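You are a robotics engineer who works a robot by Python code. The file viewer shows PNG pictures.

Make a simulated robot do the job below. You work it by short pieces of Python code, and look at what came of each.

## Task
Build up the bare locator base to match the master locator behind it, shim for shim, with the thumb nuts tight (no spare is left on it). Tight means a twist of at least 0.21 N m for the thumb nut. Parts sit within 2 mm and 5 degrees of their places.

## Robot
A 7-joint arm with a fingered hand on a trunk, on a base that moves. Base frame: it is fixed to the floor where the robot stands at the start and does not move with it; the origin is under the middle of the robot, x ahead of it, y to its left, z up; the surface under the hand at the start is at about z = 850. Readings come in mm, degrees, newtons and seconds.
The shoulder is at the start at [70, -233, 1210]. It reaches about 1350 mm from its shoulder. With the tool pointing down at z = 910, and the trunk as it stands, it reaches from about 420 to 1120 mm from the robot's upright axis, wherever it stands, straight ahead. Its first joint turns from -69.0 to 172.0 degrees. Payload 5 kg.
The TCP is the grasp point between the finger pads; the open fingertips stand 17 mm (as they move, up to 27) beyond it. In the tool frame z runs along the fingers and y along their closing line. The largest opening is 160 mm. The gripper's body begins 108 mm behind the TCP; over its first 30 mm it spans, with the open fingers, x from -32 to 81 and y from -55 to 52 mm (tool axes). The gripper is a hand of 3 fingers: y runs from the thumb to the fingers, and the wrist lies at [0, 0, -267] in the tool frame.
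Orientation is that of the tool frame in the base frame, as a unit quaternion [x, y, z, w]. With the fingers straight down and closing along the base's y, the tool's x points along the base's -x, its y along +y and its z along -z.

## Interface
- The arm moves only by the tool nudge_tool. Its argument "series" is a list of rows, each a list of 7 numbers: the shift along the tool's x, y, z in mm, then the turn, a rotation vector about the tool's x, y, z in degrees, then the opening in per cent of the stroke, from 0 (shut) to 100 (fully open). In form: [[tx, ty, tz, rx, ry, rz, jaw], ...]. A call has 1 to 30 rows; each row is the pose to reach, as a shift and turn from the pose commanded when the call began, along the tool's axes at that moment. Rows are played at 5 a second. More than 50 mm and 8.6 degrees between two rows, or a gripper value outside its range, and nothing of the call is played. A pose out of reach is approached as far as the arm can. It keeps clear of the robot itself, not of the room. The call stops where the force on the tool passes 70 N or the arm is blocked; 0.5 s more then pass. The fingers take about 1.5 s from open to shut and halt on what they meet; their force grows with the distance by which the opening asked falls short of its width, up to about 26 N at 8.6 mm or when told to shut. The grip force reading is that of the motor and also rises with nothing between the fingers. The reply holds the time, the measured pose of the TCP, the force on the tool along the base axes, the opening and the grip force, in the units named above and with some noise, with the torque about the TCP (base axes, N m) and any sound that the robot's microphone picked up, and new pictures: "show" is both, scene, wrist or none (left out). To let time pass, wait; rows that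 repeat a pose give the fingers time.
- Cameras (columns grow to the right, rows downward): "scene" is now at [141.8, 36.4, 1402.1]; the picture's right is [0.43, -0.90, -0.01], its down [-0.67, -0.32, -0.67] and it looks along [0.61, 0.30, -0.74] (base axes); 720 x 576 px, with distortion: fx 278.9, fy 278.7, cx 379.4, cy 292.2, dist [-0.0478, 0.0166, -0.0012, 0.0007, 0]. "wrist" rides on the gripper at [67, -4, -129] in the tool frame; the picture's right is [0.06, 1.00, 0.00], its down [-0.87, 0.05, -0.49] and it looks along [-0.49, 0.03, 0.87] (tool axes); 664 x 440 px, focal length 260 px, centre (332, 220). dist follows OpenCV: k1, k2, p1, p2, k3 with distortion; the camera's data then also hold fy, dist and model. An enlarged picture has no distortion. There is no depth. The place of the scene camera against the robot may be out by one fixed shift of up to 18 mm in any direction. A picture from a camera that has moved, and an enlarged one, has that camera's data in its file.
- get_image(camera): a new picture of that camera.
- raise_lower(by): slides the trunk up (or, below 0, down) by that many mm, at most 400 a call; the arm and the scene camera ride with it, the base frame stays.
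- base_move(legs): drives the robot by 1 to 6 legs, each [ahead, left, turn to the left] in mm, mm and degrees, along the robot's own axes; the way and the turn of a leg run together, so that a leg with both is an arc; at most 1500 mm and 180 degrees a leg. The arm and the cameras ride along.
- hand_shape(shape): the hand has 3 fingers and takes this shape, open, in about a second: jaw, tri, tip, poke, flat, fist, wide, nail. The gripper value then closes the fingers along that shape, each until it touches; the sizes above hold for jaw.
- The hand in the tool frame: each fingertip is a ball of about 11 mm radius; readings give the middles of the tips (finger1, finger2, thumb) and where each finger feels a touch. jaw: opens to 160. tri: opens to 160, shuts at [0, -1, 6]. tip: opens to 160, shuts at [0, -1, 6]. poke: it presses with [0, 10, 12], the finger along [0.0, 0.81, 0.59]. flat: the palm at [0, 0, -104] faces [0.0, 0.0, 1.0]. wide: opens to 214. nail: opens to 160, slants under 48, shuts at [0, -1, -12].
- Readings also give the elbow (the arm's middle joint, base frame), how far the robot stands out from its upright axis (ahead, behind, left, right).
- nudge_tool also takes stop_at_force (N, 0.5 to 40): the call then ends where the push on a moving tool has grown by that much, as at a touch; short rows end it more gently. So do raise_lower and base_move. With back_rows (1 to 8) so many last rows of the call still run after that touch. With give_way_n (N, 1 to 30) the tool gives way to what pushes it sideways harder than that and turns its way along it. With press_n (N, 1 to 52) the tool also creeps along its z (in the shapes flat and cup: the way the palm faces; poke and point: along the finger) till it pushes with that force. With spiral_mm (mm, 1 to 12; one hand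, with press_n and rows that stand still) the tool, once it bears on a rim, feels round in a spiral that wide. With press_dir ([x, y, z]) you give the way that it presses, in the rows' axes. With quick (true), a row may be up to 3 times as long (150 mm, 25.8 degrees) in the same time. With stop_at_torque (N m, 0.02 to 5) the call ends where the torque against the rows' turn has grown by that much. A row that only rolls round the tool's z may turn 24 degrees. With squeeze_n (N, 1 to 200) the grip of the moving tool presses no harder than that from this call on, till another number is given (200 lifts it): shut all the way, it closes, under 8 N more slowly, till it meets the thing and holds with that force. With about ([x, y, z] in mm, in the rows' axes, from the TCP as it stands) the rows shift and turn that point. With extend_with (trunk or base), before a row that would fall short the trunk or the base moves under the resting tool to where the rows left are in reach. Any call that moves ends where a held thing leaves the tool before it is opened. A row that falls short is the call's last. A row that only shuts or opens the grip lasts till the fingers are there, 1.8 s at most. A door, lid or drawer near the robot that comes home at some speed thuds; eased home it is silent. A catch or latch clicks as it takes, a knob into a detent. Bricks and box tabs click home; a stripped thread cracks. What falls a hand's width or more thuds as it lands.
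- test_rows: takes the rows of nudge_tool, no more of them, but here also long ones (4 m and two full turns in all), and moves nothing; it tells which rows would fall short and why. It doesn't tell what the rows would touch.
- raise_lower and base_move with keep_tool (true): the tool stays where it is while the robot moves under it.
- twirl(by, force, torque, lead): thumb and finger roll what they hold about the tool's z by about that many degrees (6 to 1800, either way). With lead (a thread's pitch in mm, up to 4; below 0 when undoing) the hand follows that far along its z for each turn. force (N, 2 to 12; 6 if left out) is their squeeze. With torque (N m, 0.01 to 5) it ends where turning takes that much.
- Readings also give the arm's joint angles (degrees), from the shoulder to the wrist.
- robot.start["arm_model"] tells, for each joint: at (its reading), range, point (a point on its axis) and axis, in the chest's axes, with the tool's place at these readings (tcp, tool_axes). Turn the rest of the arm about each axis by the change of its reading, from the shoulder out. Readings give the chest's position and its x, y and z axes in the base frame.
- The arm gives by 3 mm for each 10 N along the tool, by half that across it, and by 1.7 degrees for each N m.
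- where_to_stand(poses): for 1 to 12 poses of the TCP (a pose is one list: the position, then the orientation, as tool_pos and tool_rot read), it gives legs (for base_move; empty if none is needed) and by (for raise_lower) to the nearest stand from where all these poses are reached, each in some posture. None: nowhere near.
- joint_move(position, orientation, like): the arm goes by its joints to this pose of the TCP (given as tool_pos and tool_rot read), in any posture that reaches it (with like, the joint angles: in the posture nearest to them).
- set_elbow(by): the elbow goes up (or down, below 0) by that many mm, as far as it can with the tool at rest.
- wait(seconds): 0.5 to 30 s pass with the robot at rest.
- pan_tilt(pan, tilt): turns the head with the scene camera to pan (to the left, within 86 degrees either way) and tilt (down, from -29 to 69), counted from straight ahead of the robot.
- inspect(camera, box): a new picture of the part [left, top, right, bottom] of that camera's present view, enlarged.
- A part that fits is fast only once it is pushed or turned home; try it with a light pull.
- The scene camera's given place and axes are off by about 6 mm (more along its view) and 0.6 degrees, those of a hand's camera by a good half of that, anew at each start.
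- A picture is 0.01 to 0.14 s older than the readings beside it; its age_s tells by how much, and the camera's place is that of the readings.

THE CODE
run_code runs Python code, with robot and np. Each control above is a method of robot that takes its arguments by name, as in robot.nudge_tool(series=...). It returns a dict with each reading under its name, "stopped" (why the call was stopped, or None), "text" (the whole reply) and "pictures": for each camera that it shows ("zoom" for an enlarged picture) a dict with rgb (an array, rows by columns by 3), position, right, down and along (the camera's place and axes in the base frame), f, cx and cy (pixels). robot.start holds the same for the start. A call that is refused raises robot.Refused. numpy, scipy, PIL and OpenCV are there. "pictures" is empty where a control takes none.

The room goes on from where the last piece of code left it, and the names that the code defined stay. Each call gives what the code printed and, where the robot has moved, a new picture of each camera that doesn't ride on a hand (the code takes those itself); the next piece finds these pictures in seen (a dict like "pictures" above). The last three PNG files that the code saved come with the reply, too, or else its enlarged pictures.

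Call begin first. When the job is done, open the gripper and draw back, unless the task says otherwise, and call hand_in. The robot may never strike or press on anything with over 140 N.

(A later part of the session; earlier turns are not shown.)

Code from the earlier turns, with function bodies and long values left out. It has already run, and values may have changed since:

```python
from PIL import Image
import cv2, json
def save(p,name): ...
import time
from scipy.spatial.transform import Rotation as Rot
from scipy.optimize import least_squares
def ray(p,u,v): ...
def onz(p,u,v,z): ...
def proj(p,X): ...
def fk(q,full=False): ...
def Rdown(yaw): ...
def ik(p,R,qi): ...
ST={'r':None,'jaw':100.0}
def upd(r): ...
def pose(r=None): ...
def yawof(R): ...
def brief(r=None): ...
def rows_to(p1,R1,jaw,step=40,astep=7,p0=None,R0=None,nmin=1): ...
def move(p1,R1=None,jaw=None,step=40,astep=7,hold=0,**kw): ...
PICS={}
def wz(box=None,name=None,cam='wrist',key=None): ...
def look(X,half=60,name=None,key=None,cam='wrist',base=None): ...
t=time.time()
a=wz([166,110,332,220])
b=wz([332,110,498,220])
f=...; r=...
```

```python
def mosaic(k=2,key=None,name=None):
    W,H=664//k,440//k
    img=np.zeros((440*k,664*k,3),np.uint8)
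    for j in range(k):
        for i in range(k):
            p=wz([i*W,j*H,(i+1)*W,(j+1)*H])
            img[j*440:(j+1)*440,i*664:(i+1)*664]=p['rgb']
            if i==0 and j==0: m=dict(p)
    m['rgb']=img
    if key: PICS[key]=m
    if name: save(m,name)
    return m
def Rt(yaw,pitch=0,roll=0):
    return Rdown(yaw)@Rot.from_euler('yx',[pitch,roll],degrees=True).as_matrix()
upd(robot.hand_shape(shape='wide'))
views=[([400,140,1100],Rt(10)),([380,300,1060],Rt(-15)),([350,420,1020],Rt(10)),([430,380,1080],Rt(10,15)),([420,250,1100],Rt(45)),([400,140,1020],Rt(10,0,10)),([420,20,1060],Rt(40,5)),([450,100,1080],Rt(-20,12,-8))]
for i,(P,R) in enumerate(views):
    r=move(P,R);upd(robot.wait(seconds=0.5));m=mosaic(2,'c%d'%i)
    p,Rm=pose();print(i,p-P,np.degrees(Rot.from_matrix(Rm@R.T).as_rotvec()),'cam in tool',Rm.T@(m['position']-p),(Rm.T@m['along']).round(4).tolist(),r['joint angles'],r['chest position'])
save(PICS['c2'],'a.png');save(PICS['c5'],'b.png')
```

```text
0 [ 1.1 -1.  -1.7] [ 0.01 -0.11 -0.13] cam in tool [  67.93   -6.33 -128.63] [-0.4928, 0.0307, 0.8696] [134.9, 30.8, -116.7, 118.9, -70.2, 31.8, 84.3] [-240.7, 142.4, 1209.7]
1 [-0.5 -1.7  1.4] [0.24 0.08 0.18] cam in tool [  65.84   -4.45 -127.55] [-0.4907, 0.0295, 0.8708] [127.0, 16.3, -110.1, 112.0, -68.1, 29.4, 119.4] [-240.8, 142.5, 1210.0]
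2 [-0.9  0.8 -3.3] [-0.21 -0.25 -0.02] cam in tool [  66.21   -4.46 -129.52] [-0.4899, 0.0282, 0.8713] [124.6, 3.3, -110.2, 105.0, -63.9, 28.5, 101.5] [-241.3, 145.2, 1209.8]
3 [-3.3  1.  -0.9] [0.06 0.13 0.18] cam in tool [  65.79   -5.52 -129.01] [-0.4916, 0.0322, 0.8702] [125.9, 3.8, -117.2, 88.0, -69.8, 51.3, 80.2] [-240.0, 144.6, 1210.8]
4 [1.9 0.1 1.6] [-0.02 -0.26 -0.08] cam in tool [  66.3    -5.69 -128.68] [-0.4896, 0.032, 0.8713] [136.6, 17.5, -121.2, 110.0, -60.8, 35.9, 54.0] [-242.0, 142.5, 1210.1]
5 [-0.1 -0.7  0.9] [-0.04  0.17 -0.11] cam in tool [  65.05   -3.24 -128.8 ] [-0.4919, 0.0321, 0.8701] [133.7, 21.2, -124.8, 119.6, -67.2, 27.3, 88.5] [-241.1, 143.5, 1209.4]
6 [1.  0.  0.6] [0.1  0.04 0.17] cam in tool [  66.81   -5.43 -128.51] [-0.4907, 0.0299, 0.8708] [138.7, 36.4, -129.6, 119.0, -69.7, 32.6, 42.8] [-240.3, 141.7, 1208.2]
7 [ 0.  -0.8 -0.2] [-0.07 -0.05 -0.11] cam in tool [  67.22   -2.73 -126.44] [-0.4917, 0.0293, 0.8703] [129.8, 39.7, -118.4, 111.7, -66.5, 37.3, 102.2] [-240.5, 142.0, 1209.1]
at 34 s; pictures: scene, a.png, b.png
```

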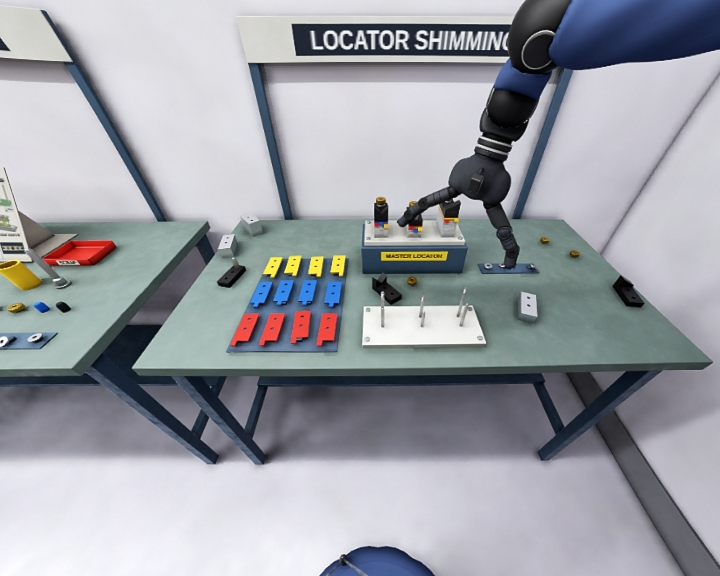

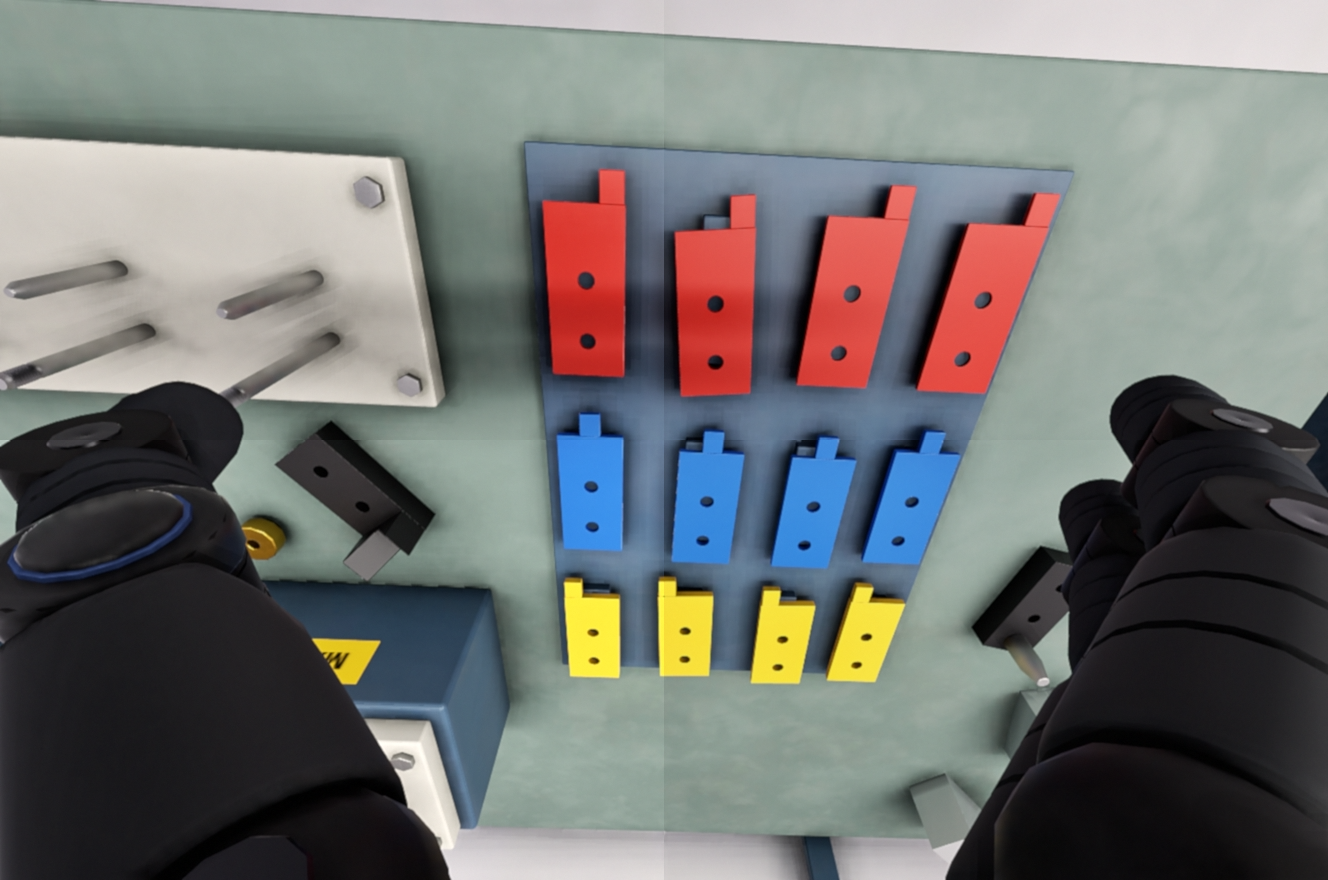

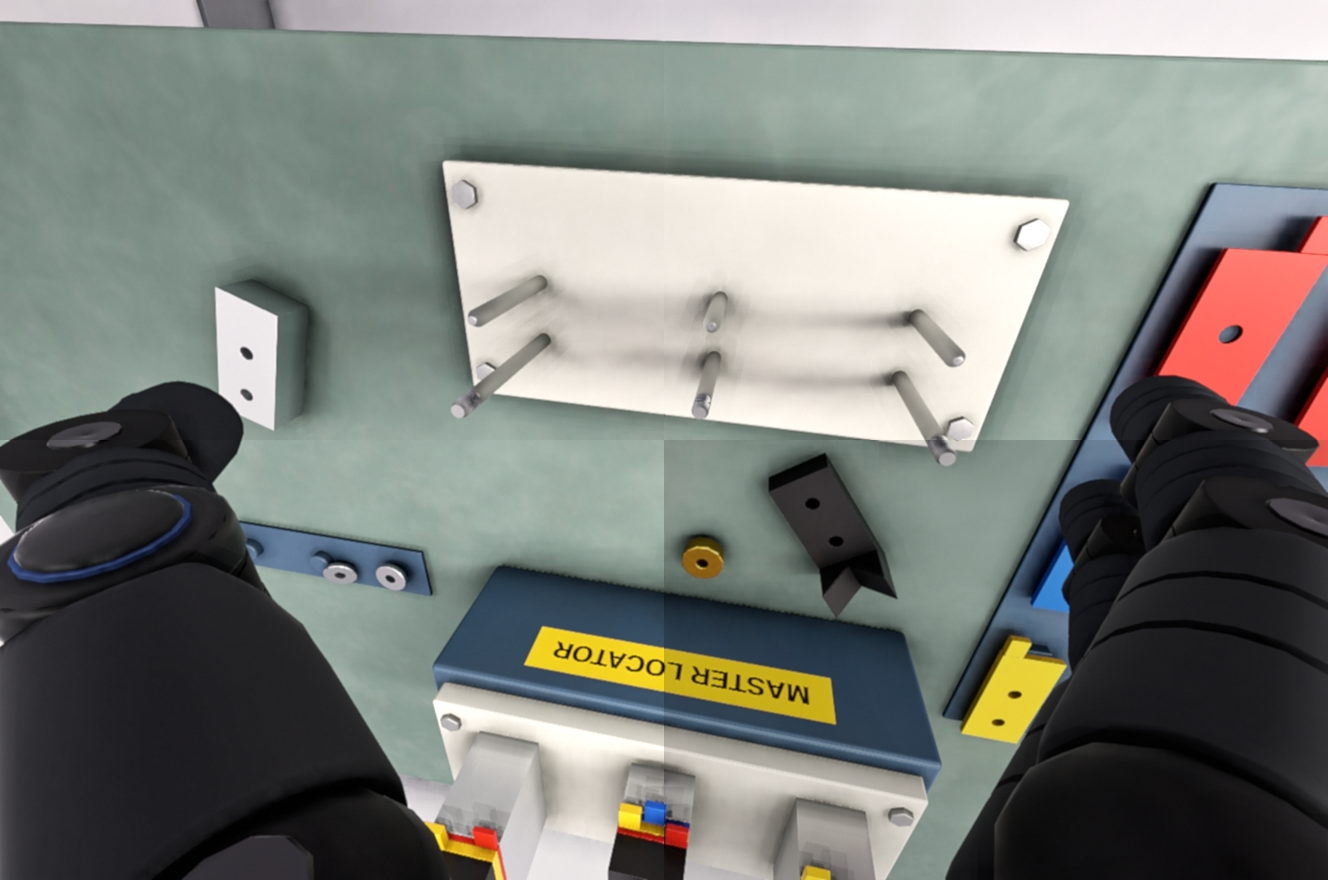

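```python
def camR(p): 
    M=np.stack([p['right'],p['down'],p['along']],1); U,_,V=np.linalg.svd(M); return U@V
def holes(p):
    # centres of the holes in coloured shims, by ellipse fit
    hsv=cv2.cvtColor(p['rgb'],cv2.COLOR_RGB2HSV); out=[]
    rgb=p['rgb'].astype(float)
    for nm,sc_ in (('r',rgb[...,0]-np.maximum(rgb[...,1],rgb[...,2])),('b',rgb[...,2]-rgb[...,0]),('y',np.minimum(rgb[...,0],rgb[...,1])-rgb[...,2])):
        m=(sc_>110).astype(np.uint8)
        cs,h=cv2.findContours(m,cv2.RETR_CCOMP,cv2.CHAIN_APPROX_NONE)
        for c,hh in zip(cs,h[0] if h is not None else []):
            if hh[3]>=0 and len(c)>14 and cv2.contourArea(cs[hh[3]])>800:
                x,y,w,hgt=cv2.boundingRect(c)
                if w>60 or hgt>60: continue
                V=rgb[y-3:y+hgt+3,x-3:x+w+3].max(2) if nm!='b' else rgb[y-3:y+hgt+3,x-3:x+w+3,2]
                if V.size==0: continue
                bg=np.median(np.r_[V[0],V[-1]]); wgt=np.clip((bg-V-15)/45,0,1)
                yy,xx=np.mgrid[:V.shape[0],:V.shape[1]]
                out.append((nm,(wgt*xx).sum()/wgt.sum()+x-3+.5,(wgt*yy).sum()/wgt.sum()+y-3+.5))
    return out
tracks=[]
for i in range(8):
    p=PICS['c%d'%i]
    for nm,u,v in holes(p):
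        X=onz(p,u,v,862)
        for t in tracks:
            if t['n']==nm and np.linalg.norm(t['X']-X)<13: t['obs'].append((i,u,v));break
        else: tracks.append(dict(n=nm,X=X,obs=[(i,u,v)]))
for t in tracks: print(t['n'],t['X'],[o[0] for o in t['obs']])
save(PICS['c1'],'a.png');save(PICS['c4'],'b.png')
```

```text
r [344.26 598.46 862.  ] [0, 1, 2, 3, 4]
r [379.42 461.93 862.  ] [0, 1, 2, 3, 4, 7]
r [347.14 452.4  862.  ] [0, 1, 2, 3, 4]
r [357.61 528.44 862.  ] [0, 1, 2, 3, 4]
r [324.57 522.12 862.  ] [0, 1, 2, 3, 4]
r [384.45 388.34 862.  ] [0, 1, 2, 3, 4, 6, 7]
r [351.36 382.04 862.  ] [0, 1, 2, 3, 4, 5, 7]
b [508.8  491.34 862.  ] [0, 1, 2, 3, 4, 6, 7]
b [475.58 484.96 862.  ] [0, 1, 2, 3, 4, 6, 7]
b [515.17 414.09 862.  ] [0, 1, 2, 3, 4, 6, 7]
b [481.62 407.55 862.  ] [0, 1, 2, 3, 4, 6, 7]
y [680.44 263.76 862.  ] [0, 0, 6, 6, 7]
y [672.64 291.66 862.  ] [0, 6, 6, 6, 7]
y [682.95 246.23 862.  ] [0, 0, 1, 7]
y [686.77 221.17 862.  ] [0, 0, 1, 4, 6, 7]
y [689.68 199.44 862.  ] [0, 1, 4, 4, 6, 6, 7]
y [693.11 185.05 862.  ] [0, 0, 6, 7]
y [700.05 149.88 862.  ] [0, 1, 4, 6, 7]
y [703.99 136.37 862.  ] [0, 0, 1, 7]
y [706.73 116.24 862.  ] [0, 0, 4, 7, 7]
y [710.04 103.54 862.  ] [0, 1]
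y [653.04 440.03 862.  ] [0, 1, 2, 3, 4, 5, 6, 7]
y [619.81 433.49 862.  ] [0, 1, 2, 3, 4, 5, 6, 7]
y [633.49 511.91 862.  ] [0, 1, 2, 3, 4, 6]
y [600.53 503.77 862.  ] [0, 1, 2, 3, 4, 6, 7]
r [314.63 590.52 862.  ] [1, 2, 3]
b [499.83 559.56 862.  ] [1, 2, 3, 4, 7]
b [466.62 553.25 862.  ] [1, 2, 3, 4, 7]
b [480.51 621.93 862.  ] [1, 2, 3, 4, 7]
b [447.27 615.67 862.  ] [1, 2, 3, 4, 7]
y [724.42  70.56 862.  ] [1]
y [721.11  90.26 862.  ] [1]
y [704.3  177.37 862.  ] [1, 5, 6]
y [692.31 234.75 862.  ] [1, 5]
y [631.23 584.68 862.  ] [2, 3, 4, 6, 7]
y [598.05 576.88 862.  ] [2, 3, 4, 6, 7]
y [612.72 647.11 862.  ] [2, 3, 4, 7]
y [579.2  640.75 862.  ] [2, 3, 4, 7]
y [675.13 203.61 862.  ] [3, 3, 3, 7]
y [682.64 159.44 862.  ] [3, 3, 4, 7]
y [664.55 239.41 862.  ] [3, 4, 4]
y [667.61 225.41 862.  ] [3, 4, 7]
y [675.89 184.05 862.  ] [3, 4]
y [662.57 273.67 862.  ] [4, 7, 7]
y [664.78 259.38 862.  ] [4]
y [684.24 144.73 862.  ] [4, 4]
y [696.49  97.15 862.  ] [4]
y [693.04 297.01 862.  ] [5]
y [695.66 278.44 862.  ] [5]
y [699.55 263.   862.  ] [5]
y [703.72 247.94 862.  ] [5]
y [708.5  219.25 862.  ] [5]
y [709.44 198.17 862.  ] [5]
y [717.59 164.15 862.  ] [5, 5]
y [720.96 147.72 862.  ] [5]
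y [725.83 130.97 862.  ] [5]
y [727.05 116.72 862.  ] [5]
y [730.   103.96 862.  ] [5, 5]
y [668.67 326.9  862.  ] [6]
y [672.15 309.35 862.  ] [6]
y [695.05 126.22 862.  ] [7]
y [661.55 298.79 862.  ] [7]
at 34 s; pictures: a.png, b.png
```

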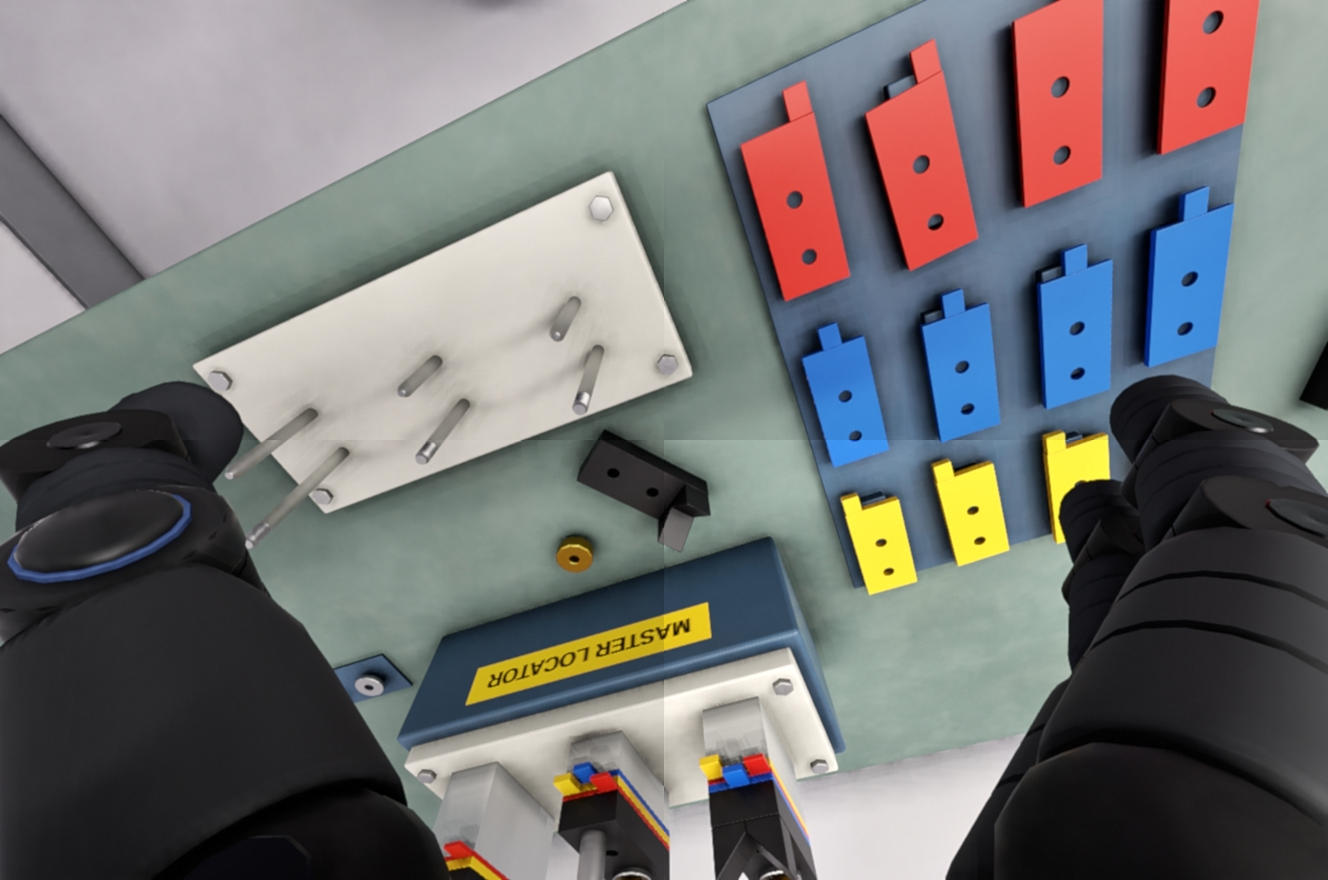

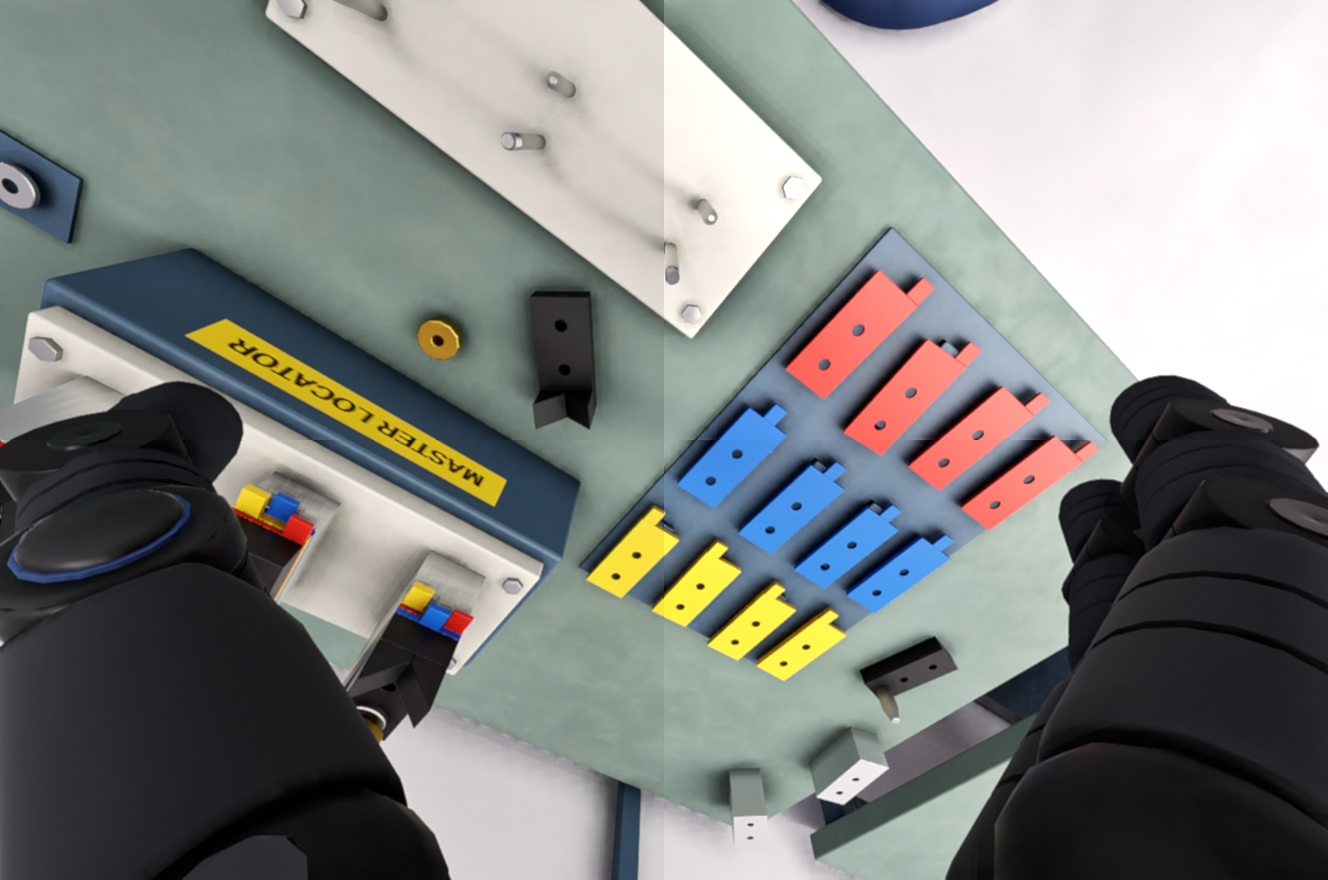

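```python
T=[t for t in tracks if t['X'][1]>360]
ob=np.array([(k,)+o for k,t in enumerate(T) for o in t['obs']]);ki=ob[:,0].astype(int);vi=ob[:,1].astype(int)
VP=[PICS['c%d'%i] for i in range(8)]
Rc_t=VP[0]['tool'][1].T@camR(VP[0]);pc_t=np.array([67,-4,-129.])
def ba(mode,freef=False):
    if mode=='cam': P0=np.array([p['position'] for p in VP]);R0=np.array([camR(p) for p in VP])
    else: P0=np.array([p['tool'][0]+p['tool'][1]@pc_t for p in VP]);R0=np.array([p['tool'][1]@Rc_t for p in VP])
    def f(x):
        P=P0+R0@x[:3];R=R0@Rot.from_rotvec(np.radians(x[3:6])).as_matrix()
        X=x[7:].reshape(-1,3)
        c=np.einsum('nij,ni->nj',R[vi],X[ki]-P[vi]);ff=VP[0]['f']*(1+x[6]*freef)
        return (np.stack([664+ff*c[:,0]/c[:,2],440+ff*c[:,1]/c[:,2]],1)-ob[:,2:]).ravel()
    s=least_squares(f,np.r_[np.zeros(7),np.array([t['X'] for t in T]).ravel()],loss='soft_l1',f_scale=0.5,x_scale='jac')
    e=f(s.x).reshape(-1,2)
    print(mode,freef,s.x[:7].round(4).tolist(),'median',np.median(np.linalg.norm(e,axis=1)),[e[vi==i].mean(0).round(2).tolist() for i in range(8)])
    return s
s=ba('cam');X=s.x[7:].reshape(-1,3);print(X)
s2=ba('tool');s3=ba('cam',True)
```

```text
cam False [-3.7997, -1.7958, 2.9503, -0.0957, 0.0275, 0.5062, 297.3076] median 0.45395735239216284 [[0.06, 0.22], [0.03, -0.26], [0.04, 0.04], [-0.3, -0.18], [-0.21, 0.46], [-0.31, -2.06], [1.27, -1.74], [0.17, 0.58]]
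[[348.82 586.97 868.25]
 [382.28 453.55 866.79]
 [350.58 444.4  867.1 ]
 [361.4  518.66 867.61]
 [329.01 512.69 867.68]
 [386.69 381.4  866.55]
 [354.29 375.47 866.89]
 [508.78 480.38 868.06]
 [476.36 474.47 867.95]
 [514.38 404.83 867.8 ]
 [481.95 398.83 867.81]
 [648.11 427.94 869.62]
 [615.75 421.92 869.45]
 [630.35 498.56 868.99]
 [597.78 490.57 869.37]
 [316.6  581.29 867.94]
 [496.68 549.58 868.17]
 [464.29 543.69 868.05]
 [478.39 610.7  868.19]
 [445.97 604.8  868.12]
 [621.63 573.88 869.51]
 [589.58 566.63 869.34]
 [603.89 634.27 869.69]
 [571.6  628.5  869.52]]
tool False [-4.3698, 1.1805, 1.5944, 0.2357, -0.037, 0.3983, -72.801] median 0.5149253758888979 [[-0.24, 0.04], [-0.78, -0.21], [-0.13, -0.23], [0.3, 0.27], [0.07, 0.28], [1.81, 0.68], [-0.14, -0.77], [0.72, -0.07]]
cam True [-4.3411, -3.9281, 0.2439, -0.3234, 0.2101, 0.4357, 0.0121] median 0.47063267454756796 [[0.17, 0.21], [-0.03, -0.3], [0.06, 0.0], [-0.3, -0.11], [-0.21, 0.58], [-1.1, -1.42], [0.79, -1.49], [0.23, 0.45]]
at 34 s; pictures: none, as the robot has not moved
```

```python
r=move([400,140,1000],Rt(10));upd(robot.wait(seconds=0.5));brief()
m=mosaic(2,'c8')
look([395,40,905],70,'a.png','pR');look([410,140,895],70,'b.png','pM');look([390,240,905],70,'c.png','pL')
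```

```text
t=36 pos [ 398.9  142.  1000.6] yaw 10.1 z-axis [-0.002, -0.0, -1.0] F [-0.1, -0.3, 0.3] open 214.2 gf 0.1 stop None
at 36 s; pictures: scene, a.png, b.png, c.png
```

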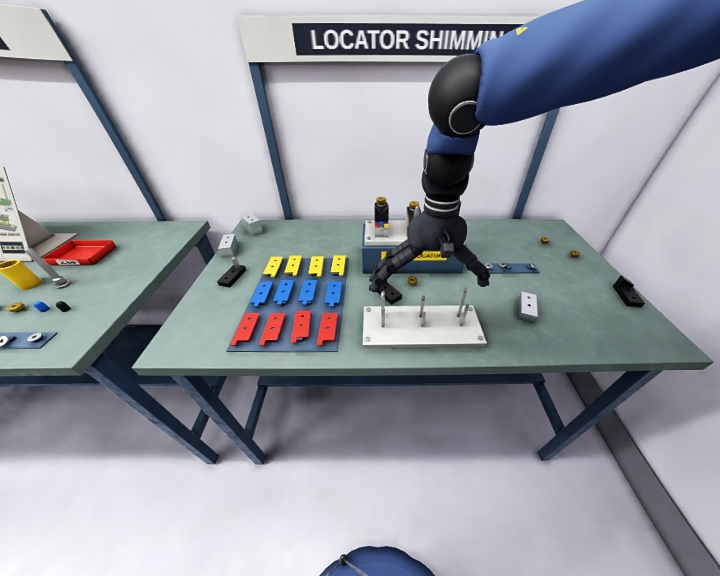

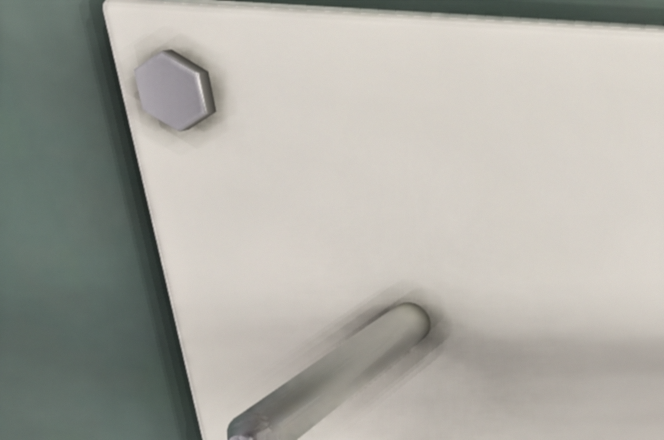

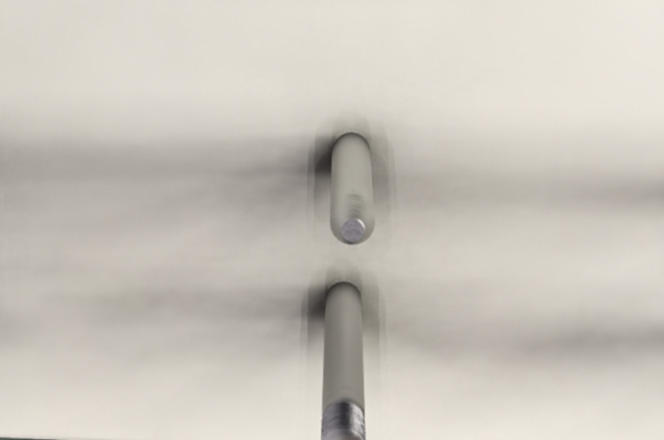

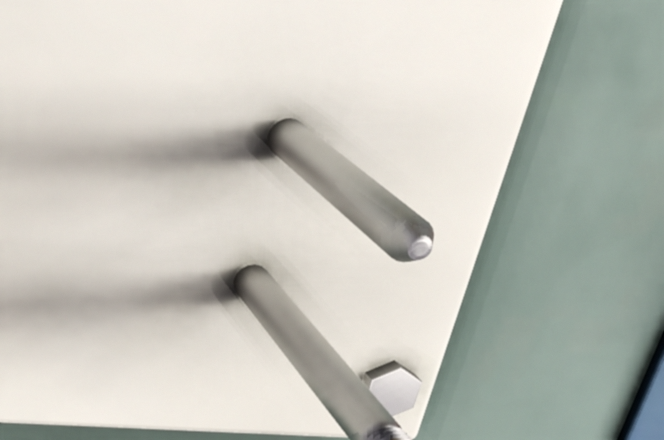

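```python
def tri(obs):
    A=np.zeros((3,3));b=np.zeros(3);L=[]
    for p,u,v in obs:
        o,d=ray(p,u,v);M=np.eye(3)-np.outer(d,d);A+=M;b+=M@o;L.append((M,o))
    X=np.linalg.solve(A,b);return X,max(np.linalg.norm(M@(X-o)) for M,o in L)
def corr(p,x):
    q=dict(p);R0=camR(p);R=R0@Rot.from_rotvec(np.radians(x[3:6])).as_matrix()
    q['position']=p['position']+R0@x[:3];q['right'],q['down'],q['along']=R.T
    return q
MC=s.x[:6].copy()
c5=dict(FR=(444,161),FL=(1069,201),BL=(972,449),BR=(472,393),dR=(473,320),dM=(711,328),dL=(959,360),sR=(458,411),sM=(701,412),sL=(947,458),bFR=(462,193),bFL=(1032,235),bBL=(960,429))
c1=dict(FR=(193,364),FL=(611,172),BL=(692,376),BR=(326,513),dR=(229,474),dM=(403,391),dL=(556,335),sR=(250,543),sM=(423,457),sL=(580,408),bFR=(218,380),bFL=(600,208),bBL=(666,364))
TP={}
for k in c5:
    TP[k],e=tri([(corr(PICS['c5'],MC),)+c5[k],(corr(PICS['c1'],MC),)+c1[k]]);print(k,TP[k],round(e,2))
d=TP['FL']-TP['FR'];yaw=np.degrees(np.arctan2(-d[0],d[1]));print(yaw)
Rz=Rot.from_euler('z',yaw,degrees=True).as_matrix();O=(TP['FL']+TP['FR']+TP['BL']+TP['BR'])/4
for k in TP: print(k,Rz.T@(TP[k]-O))
print(O)
```

```text
FR [372.99 -13.62 867.32] 0.71
FL [320.59 278.23 866.53] 0.49
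BL [446.05 300.42 868.23] 0.21
BR [501.83   6.25 865.78] 1.19
dR [418.91  44.67 946.72] 0.67
dM [402.57 141.46 918.43] 1.45
dL [383.97 239.17 934.07] 0.64
sR [453.25  48.66 964.87] 0.4
sM [434.29 147.57 939.42] 0.81
sL [416.72 244.84 954.17] 0.83
bFR [385.41  -2.   870.15] 0.53
bFL [336.64 268.39 872.62] 0.74
bBL [433.59 285.73 873.35] 0.89
10.177468996061187
FR [ -64.43 -147.37    0.35]
FL [-64.43 149.14  -0.44]
BL [ 62.97 148.82   1.27]
BR [  65.9  -150.59   -1.18]
dR [ -8.93 -98.11  79.76]
dM [-7.91  0.04 51.46]
dL [-8.96 99.5  67.11]
sR [  25.57 -100.25   97.91]
sM [24.39  0.45 72.45]
sL [24.28 99.29 87.21]
bFR [ -50.15 -138.14    3.19]
bFL [-50.37 136.62   5.66]
bBL [ 48.11 136.56   6.39]
[410.37 142.82 866.96]
at 36 s; pictures: none, as the robot has not moved
```

```python
from scipy.ndimage import map_coordinates, gaussian_filter, gaussian_filter1d
def Rz_(a): 
    a=np.radians(a);c,s_=np.cos(a),np.sin(a);return np.array([[c,-s_,0],[s_,c,0],[0,0,1.]])
def samples(prims,campos):
    P=[];Tn=[];ID=[]
    for k,pr in enumerate(prims):
        if pr[0]=='seg':
            _,A,B,n=pr;t=(np.arange(n)+.5)/n*.9+.05;P.append(A+np.outer(t,B-A));Tn.append(np.tile((B-A)/np.linalg.norm(B-A),(n,1)));ID+= [k]*n
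        elif pr[0]=='cyl':
            _,A,B,r_,n=pr;ax=(B-A)/np.linalg.norm(B-A);w=campos-A;w=w-ax*(w@ax);D=np.linalg.norm(w);w/=D;sd=np.cross(ax,w)
            ca=min(r_/D,.99);sa=np.sqrt(1-ca*ca);t=(np.arange(n)+.5)/n
            for sg in (1,-1):
                P.append(A+np.outer(t,B-A)+r_*(ca*w+sg*sa*sd));Tn.append(np.tile(ax,(n,1)));ID+=[k]*n
        elif pr[0]=='circ':
            # angle 0 = away from the camera; half = half-arc in degrees; off = offset of the arc
            C,ax,r_,n,half=pr[1:6];off=pr[6] if len(pr)>6 else 0
            w=C-campos;w=w-ax*(w@ax);w/=np.linalg.norm(w);sd=np.cross(ax,w);a=np.radians(off+half*(2*(np.arange(n)+.5)/n-1))
            P.append(C+r_*(np.outer(np.cos(a),w)+np.outer(np.sin(a),sd)));Tn.append(np.outer(-np.sin(a),w)+np.outer(np.cos(a),sd));ID+=[k]*n
    return np.vstack(P),np.vstack(Tn),np.array(ID)
def fimg(p):
    if 'fimg' not in p: p['fimg']=[gaussian_filter(np.sqrt(p['rgb'][...,c].astype(np.float32)+4)*12,0.7) for c in range(3)]
    return p['fimg']
def search(p,uv,nrm,w,thr=3.0):
    im=fimg(p);H,W=im[0].shape;s_=np.arange(-w-1.5,w+1.51,0.5);tn=np.stack([-nrm[:,1],nrm[:,0]],1)
    prof=0
    for o in (-2,-1,0,1,2):
        q=uv[:,None,:]+nrm[:,None,:]*s_[None,:,None]+o*tn[:,None,:]-.5
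        prof=prof+np.stack([map_coordinates(c,[q[...,1],q[...,0]],order=1,mode='nearest') for c in im],-1)/5
    g=np.linalg.norm(prof[:,2:]-prof[:,:-2],axis=2)/np.sqrt(3);s2=s_[1:-1]
    loc=np.zeros_like(g,bool);loc[:,1:-1]=(g[:,1:-1]>=g[:,2:])&(g[:,1:-1]>g[:,:-2])
    sc_=np.where(loc,np.minimum(g,25)*np.exp(-.5*(s2/(w*.8))**2)+1e-3*g,0)
    i=np.clip(sc_.argmax(1),1,len(s2)-2);n=np.arange(len(i));a,b,c=g[n,i-1],g[n,i],g[n,i+1]
    off=s2[i]+.25*(a-c)/np.minimum(a-2*b+c,-1e-6)
    ok=(b>thr)&loc[n,i]&(uv[:,0]>w+3)&(uv[:,0]<W-w-3)&(uv[:,1]>w+3)&(uv[:,1]<H-w-3)
    if p.get('mask') is not None:
        ok&=~p['mask'][np.clip(uv[:,1].astype(int),0,H-1),np.clip(uv[:,0].astype(int),0,W-1)]
    return off,ok
def edgefit(model,x0,pics,camf=None,prior=None,ws=(8,5,3,2),fs=0.6,verbose=False,thr=3.0):
    # model(x,i,campos)->prims ; camf(x,i)->picture dict with corrected pose
    x=np.array(x0,float);camf=camf or (lambda x,i:pics[i])
    for w in ws:
        meas=[]
        for i,p in enumerate(pics):
            c=camf(x,i);P,Tn,ID=samples(model(x,i,c['position']),c['position'])
            uv=proj(c,P);t=proj(c,P+.1*Tn)-uv;t/=np.linalg.norm(t,axis=1)[:,None]+1e-12;nrm=np.stack([-t[:,1],t[:,0]],1)
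            off,ok=search(p,uv,nrm,w,thr);ok&=((P-c['position'])@c['along']>20)
            meas.append((uv+nrm*off[:,None],nrm,ok,ID))
        def res(x,split=False):
            out=[]
            for i,(m,nrm,ok,ID) in enumerate(meas):
                c=camf(x,i);P,_,_=samples(model(x,i,c['position']),c['position'])
                n=min(len(P),len(m));out.append(((proj(c,P[:n])-m[:n])*nrm[:n]).sum(1)[ok[:n]])
            if split: return out
            return np.concatenate(out)
        def full(x):
            e=res(x);k=max(fs,w/6);e=np.sign(e)*k*np.sqrt(np.log1p((e/k)**2))
            return np.r_[e,prior(x)] if prior else e
        sol=least_squares(full,x,x_scale='jac',max_nfev=15,diff_step=None);x=sol.x
    e=res(x,True);info=dict(meas=meas,e=e,J=sol.jac,med=[float(np.median(abs(a)).round(2)) if len(a) else None for a in e],n=[len(a) for a in e])
    if verbose: print('edge med px',info['med'],'n',info['n'])
    return x,info
def overlay(p,prims,name=None,scale=1,col=(0,255,0),img=None,meas=None):
    im=cv2.resize(p['rgb'],None,fx=scale,fy=scale,interpolation=cv2.INTER_CUBIC) if img is None else img
    P,_,_=samples(prims,p['position'])
    for u,v in proj(p,P)*scale:
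        if abs(u)<5000 and abs(v)<5000: cv2.circle(im,(int((u-.5)*16),int((v-.5)*16)),16,col,-1,cv2.LINE_AA,4)
    if name: Image.fromarray(im).save(name)
    return im
ez=np.array([0,0,1.])
# finger mask for shape 'wide'
dark=np.max([PICS['c%d'%i]['rgb'].max(2) for i in range(8)],0)<120
wide_mask=cv2.dilate(cv2.morphologyEx(dark.astype(np.uint8),cv2.MORPH_CLOSE,np.ones((41,41),np.uint8)),np.ones((21,21),np.uint8))>0
for i in range(9): PICS['c%d'%i]['mask']=wide_mask
# first shim outline from c2
p=corr(PICS['c2'],MC)
for nm,z,pts in (('r4',866.7,[(543,201),(625,205),(624,377),(553,375),(600,170),(625,171),(586,280),(587,341)]),('b4',867.8,[(558,435),(623,437),(622,550),(565,549),(580,414),(600,415),(591,486),(591,526)]),('y4',869.5,[(567,597),(620,598),(619,678),(569,676),(565,582),(583,583),(593,632),(594,661)])):
    Q=np.array([onz(p,u,v,z) for u,v in pts]);d=Q[7]-Q[6];a=np.degrees(np.arctan2(d[1],d[0]));print(nm,a);print((Q-Q[6])@Rz_(a))
```

```text
r4 9.771139553150444
[[-36.38 -20.19   0.  ]
 [-36.9   19.54   0.  ]
 [ 53.22  20.81   0.  ]
 [ 54.36 -19.71   0.  ]
 [-51.34   7.45   0.  ]
 [-51.6   19.24   0.  ]
 [  0.     0.     0.  ]
 [ 33.02   0.     0.  ]]
b4 9.087709457242225
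[[-36.16 -19.96   0.  ]
 [-37.54  19.39   0.  ]
 [ 52.39  21.44   0.  ]
 [ 54.29 -17.96   0.  ]
 [-51.39  -6.5    0.  ]
 [-51.56   5.33   0.  ]
 [  0.     0.     0.  ]
 [ 32.72   0.     0.  ]]
y4 10.547090035309918
[[-36.56 -18.14   0.  ]
 [-37.33  20.63   0.  ]
 [ 54.14  20.     0.  ]
 [ 53.5  -20.85   0.  ]
 [-51.52 -18.84   0.  ]
 [-51.13  -5.97   0.  ]
 [  0.     0.     0.  ]
 [ 33.86  -0.     0.  ]]
at 36 s; pictures: none, as the robot has not moved
```

```python
def rect(O,R,hx,hy,z,campos,n=(10,5),far_only=False,x0=0):
    C=[O+R@np.array([x0+a*hx,b*hy,z]) for a,b in ((-1,-1),(1,-1),(1,1),(-1,1))]
    return [('seg',C[k],C[(k+1)%4],n[k%2]) for k in range(4)]
# shims initial
SH={}
for nm,zz in (('r',867),('b',868),('y',869.5)):
    H=np.array([X[k] for k,t in enumerate(T) if t['n']==nm]);Hl=H@Rz_(10);o=np.argsort(-Hl[:,1])
    for j in range(4):
        a,b=H[o[2*j]],H[o[2*j+1]]
        if a[0]>b[0]: a,b=b,a
        d=(b-a)[:2]/np.linalg.norm((b-a)[:2]);SH[nm+str(j+1)]=np.r_[(a[:2]+b[:2])/2-8*d,np.degrees(np.arctan2(d[1],d[0]))]
SK=list(SH)
pics=[PICS['c%d'%i] for i in range(9)];NV=9
def unpack(x):
    return dict(mc=x[:6],view=x[6:6+6*NV].reshape(NV,6),pl=x[60:64],dim=x[64:76],sh=x[76:112].reshape(12,3),sz=x[112:115],sd=x[115:117],f=x[117])
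def plate_prims(pl,dim,campos,n=1):
    O=np.array(pl[:3]);R=Rz_(pl[3]);hx,hy,xd,xs,py,rd,rs,hR,hM,hL,rt,_=dim
    pr=rect(O,R,hx,hy,0,campos,(12*n,24*n))
    for y,h in ((-py,hR),(0,hM),(py,hL)):
        pr.append(('cyl',O+R@[xd,y,5],O+R@[xd,y,h-30],rd,6*n));pr.append(('cyl',O+R@[xs,y,5],O+R@[xs,y,h-3],rs,8*n))
        pr.append(('circ',O+R@[xs,y,h],ez,rt,8,180))
    return pr
def model(x,i,cp):
    u=unpack(x);pr=plate_prims(u['pl'],u['dim'],cp)
    for j in range(12):
        pr+=rect(np.r_[u['sh'][j,:2],u['sz'][j//4]],Rz_(u['sh'][j,2]),u['sd'][0],u['sd'][1],0,cp,(6,3))[:3]
    return pr
def camf(x,i):
    u=unpack(x);c=corr(pics[i],u['mc']+u['view'][i]);c['f']=c['f']*(1+u['f']/100);return c
x0=np.r_[MC,np.zeros(54),[410.4,142.8,866.5,10.18],[65,149.5,-8.5,24.5,99.5,4,4,98,72.5,87.5,3.2,0],np.array([SH[k] for k in SK]).ravel(),[867,868,869.5],[45,20],0]
def prior(x):
    u=unpack(x);return np.r_[(u['view']/[1,1,1,.3,.3,.3]).ravel()*.4,u['dim'][-1],u['f']*20]
t=time.time()
xb,info=edgefit(model,x0,pics,camf,prior,ws=(5,3,2),verbose=True);print(time.time()-t)
u=unpack(xb)
for k in u: print(k,u[k])
c=camf(xb,5);overlay(c,model(xb,5,c['position']),'a.png')
```

```text
edge med px [0.1, 0.1, 0.15, 0.1, 0.12, 0.11, 0.12, 0.11, 0.09] n [203, 194, 135, 187, 165, 176, 203, 199, 181]
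86.75566029548645
mc [-1.72 -0.86  2.76 -0.07 -0.09  0.33]
view [[ 0.63  0.9   0.58  0.04  0.02  0.  ]
 [-0.55  0.08 -0.07  0.1   0.08  0.  ]
 [ 0.4  -1.33  1.35 -0.14 -0.19 -0.04]
 [ 0.4   0.31  0.18  0.02  0.02  0.05]
 [-1.31 -0.43 -0.52 -0.19  0.13  0.09]
 [-1.21 -0.16 -0.97  0.06  0.   -0.12]
 [ 1.04  0.17  0.94  0.01 -0.05 -0.04]
 [-0.43  0.6  -1.9   0.03 -0.04  0.09]
 [ 1.02 -0.15  0.42  0.06  0.02 -0.03]]
pl [410.83 143.09 866.54  10.46]
dim [ 65.12 150.22  -7.99  24.98  99.89   3.9    3.85 100.54  74.49  88.47   2.93   0.  ]
sh [[450.22 607.25  10.68]
 [533.52 164.04  10.99]
 [469.94 523.    16.3 ]
 [517.38 246.79  10.6 ]
 [580.66 631.62  10.6 ]
 [598.45 574.52  10.59]
 [611.34 501.14  10.94]
 [672.89 126.81  10.56]
 [733.89 511.84   7.89]
 [170.14 365.14  14.65]
 [748.67 463.95  12.01]
 [751.67 450.14  10.88]]
sz [866.46 865.93 867.21]
sd [-82.63  20.77]
f 0.002898769120125317
at 36 s; pictures: a.png
```

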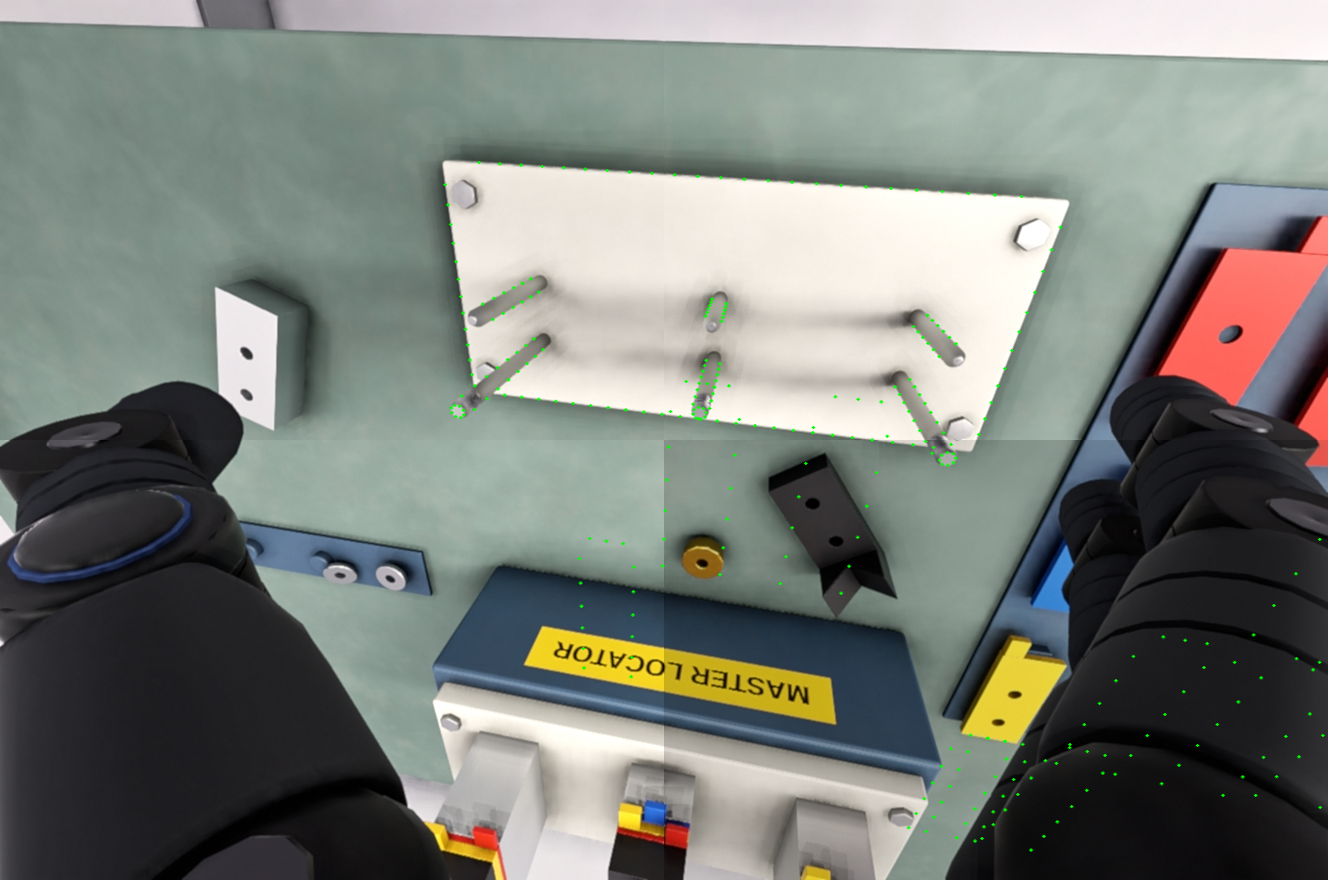

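```python
def prior(x):
    u=unpack(x);return np.r_[(u['view']/[1,1,1,.3,.3,.3]).ravel()*.2,u['dim'][-1],u['f']*20,(u['sd'][0]-45)*30,(x[76:112]-x0[76:112])*.01]
x1=xb.copy();x1[76:117]=x0[76:117]
xb,info=edgefit(model,x1,pics,camf,prior,ws=(4,2),verbose=True)
u=unpack(xb)
for k in u: print(k,u[k])
for i in range(9):
    c=camf(xb,i);p,R=pics[i]['tool']
    print(i,R.T@(c['position']-p),np.degrees(Rot.from_matrix(R.T@camR(c)@Rc_t.T).as_rotvec()))
c=camf(xb,2);overlay(c,model(xb,2,c['position']),'a.png')
```

```text
edge med px [0.1, 0.14, 0.15, 0.12, 0.17, 0.11, 0.15, 0.09, 0.11] n [292, 301, 270, 338, 297, 194, 259, 297, 223]
mc [-1.98 -0.27  2.83 -0.02 -0.08  0.34]
view [[ 0.54  0.84  0.68  0.03  0.01  0.01]
 [-0.12  0.05 -0.13  0.09  0.07 -0.  ]
 [-0.51 -0.38 -0.14 -0.01  0.1   0.01]
 [ 0.62  0.31  0.83  0.04 -0.05  0.03]
 [-0.79  0.06 -0.11 -0.08  0.    0.08]
 [-1.14 -0.61 -0.86 -0.02 -0.03 -0.13]
 [ 0.52 -0.31  0.95 -0.03 -0.02 -0.04]
 [-0.16  0.72 -1.73  0.02 -0.07  0.09]
 [ 1.04 -0.67  0.5  -0.04 -0.01 -0.04]]
pl [411.28 142.87 866.44  10.47]
dim [ 65.15 150.27  -7.94  25.08 100.02   3.9    3.86 100.4   74.32  88.35   2.93   0.  ]
sh [[324.94 584.97  10.36]
 [337.67 516.04  10.47]
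 [359.27 448.12  16.09]
 [363.17 378.2   10.45]
 [454.56 607.92  10.42]
 [473.07 546.82  10.47]
 [485.19 477.43  10.45]
 [490.91 401.78  10.49]
 [580.84 632.02  10.46]
 [598.48 570.27  12.97]
 [606.77 494.33  13.75]
 [624.98 425.19  10.76]]
sz [866.61 867.6  868.79]
sd [45.   20.39]
f 0.004181050445131323
0 [  65.62   -7.62 -125.86] [-0.11  0.02  0.34]
1 [  64.58   -6.47 -125.1 ] [-0.09  0.23  0.33]
2 [  65.31   -6.9  -126.86] [-0.07  0.18  0.38]
3 [  63.87   -6.75 -125.84] [-0.17  0.1   0.38]
4 [  64.97   -8.37 -126.2 ] [-0.24  0.12  0.42]
5 [  64.65   -6.33 -126.65] [-0.11  0.03  0.25]
6 [  65.38   -6.8  -124.93] [-0.1   0.1   0.48]
7 [  66.15   -4.8  -125.7 ] [-0.02  0.08  0.51]
8 [  64.42   -6.75 -125.31] [-0.1   0.08  0.35]
at 36 s; pictures: a.png
```

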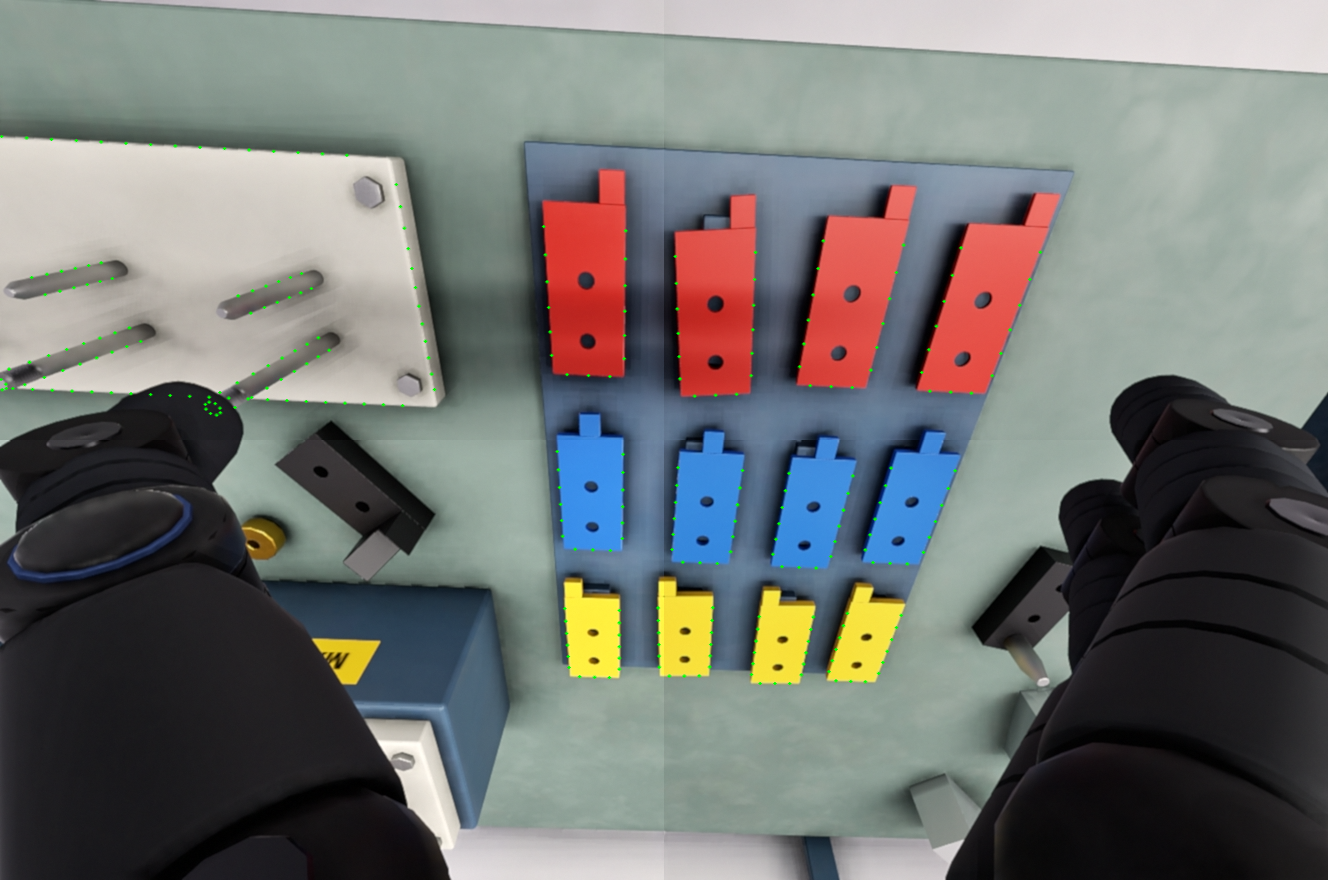

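```python
MC=u['mc'].copy();PL=np.array([411.28,142.87,866.44,10.47]);DIM=np.array([65.15,150.27,-8,25,100,3.9,3.86,100.4,74.4,88.4,2.93,0])
for j,k in enumerate(SK): SH[k]=np.r_[u['sh'][j,:2],u['sz'][j//4],u['sh'][j,2]]
CAMT=np.array([65.0,-6.75,-125.75])
RP=Rz_(PL[3]);OP=PL[:3].copy()
def W(x,y,z): return OP+RP@np.array([x,y,z],float)
move([400,140,1040],Rt(10.5));r=move(W(110,0,160),Rt(10.5,-30));upd(robot.wait(seconds=0.5));brief();print(r['joint angles'])
m=mosaic(2,'m0','d.png')
for nm,y in (('a',100),('b',0),('c',-100)):
    p=look(W(225,y,135),55,None,'m0'+nm);Image.fromarray(p['rgb'][::-1,::-1]).save(nm+'.png')
```

```text
t=39 pos [ 519.9  160.3 1026.2] yaw 10.8 z-axis [0.49, 0.093, -0.867] F [-1.2, 0.7, -0.3] open 214.2 gf 0.0 stop None
[130.2, 29.4, -123.5, 123.4, -60.7, -7.2, 88.1]
at 39 s; pictures: scene, a.png, b.png, c.png
```

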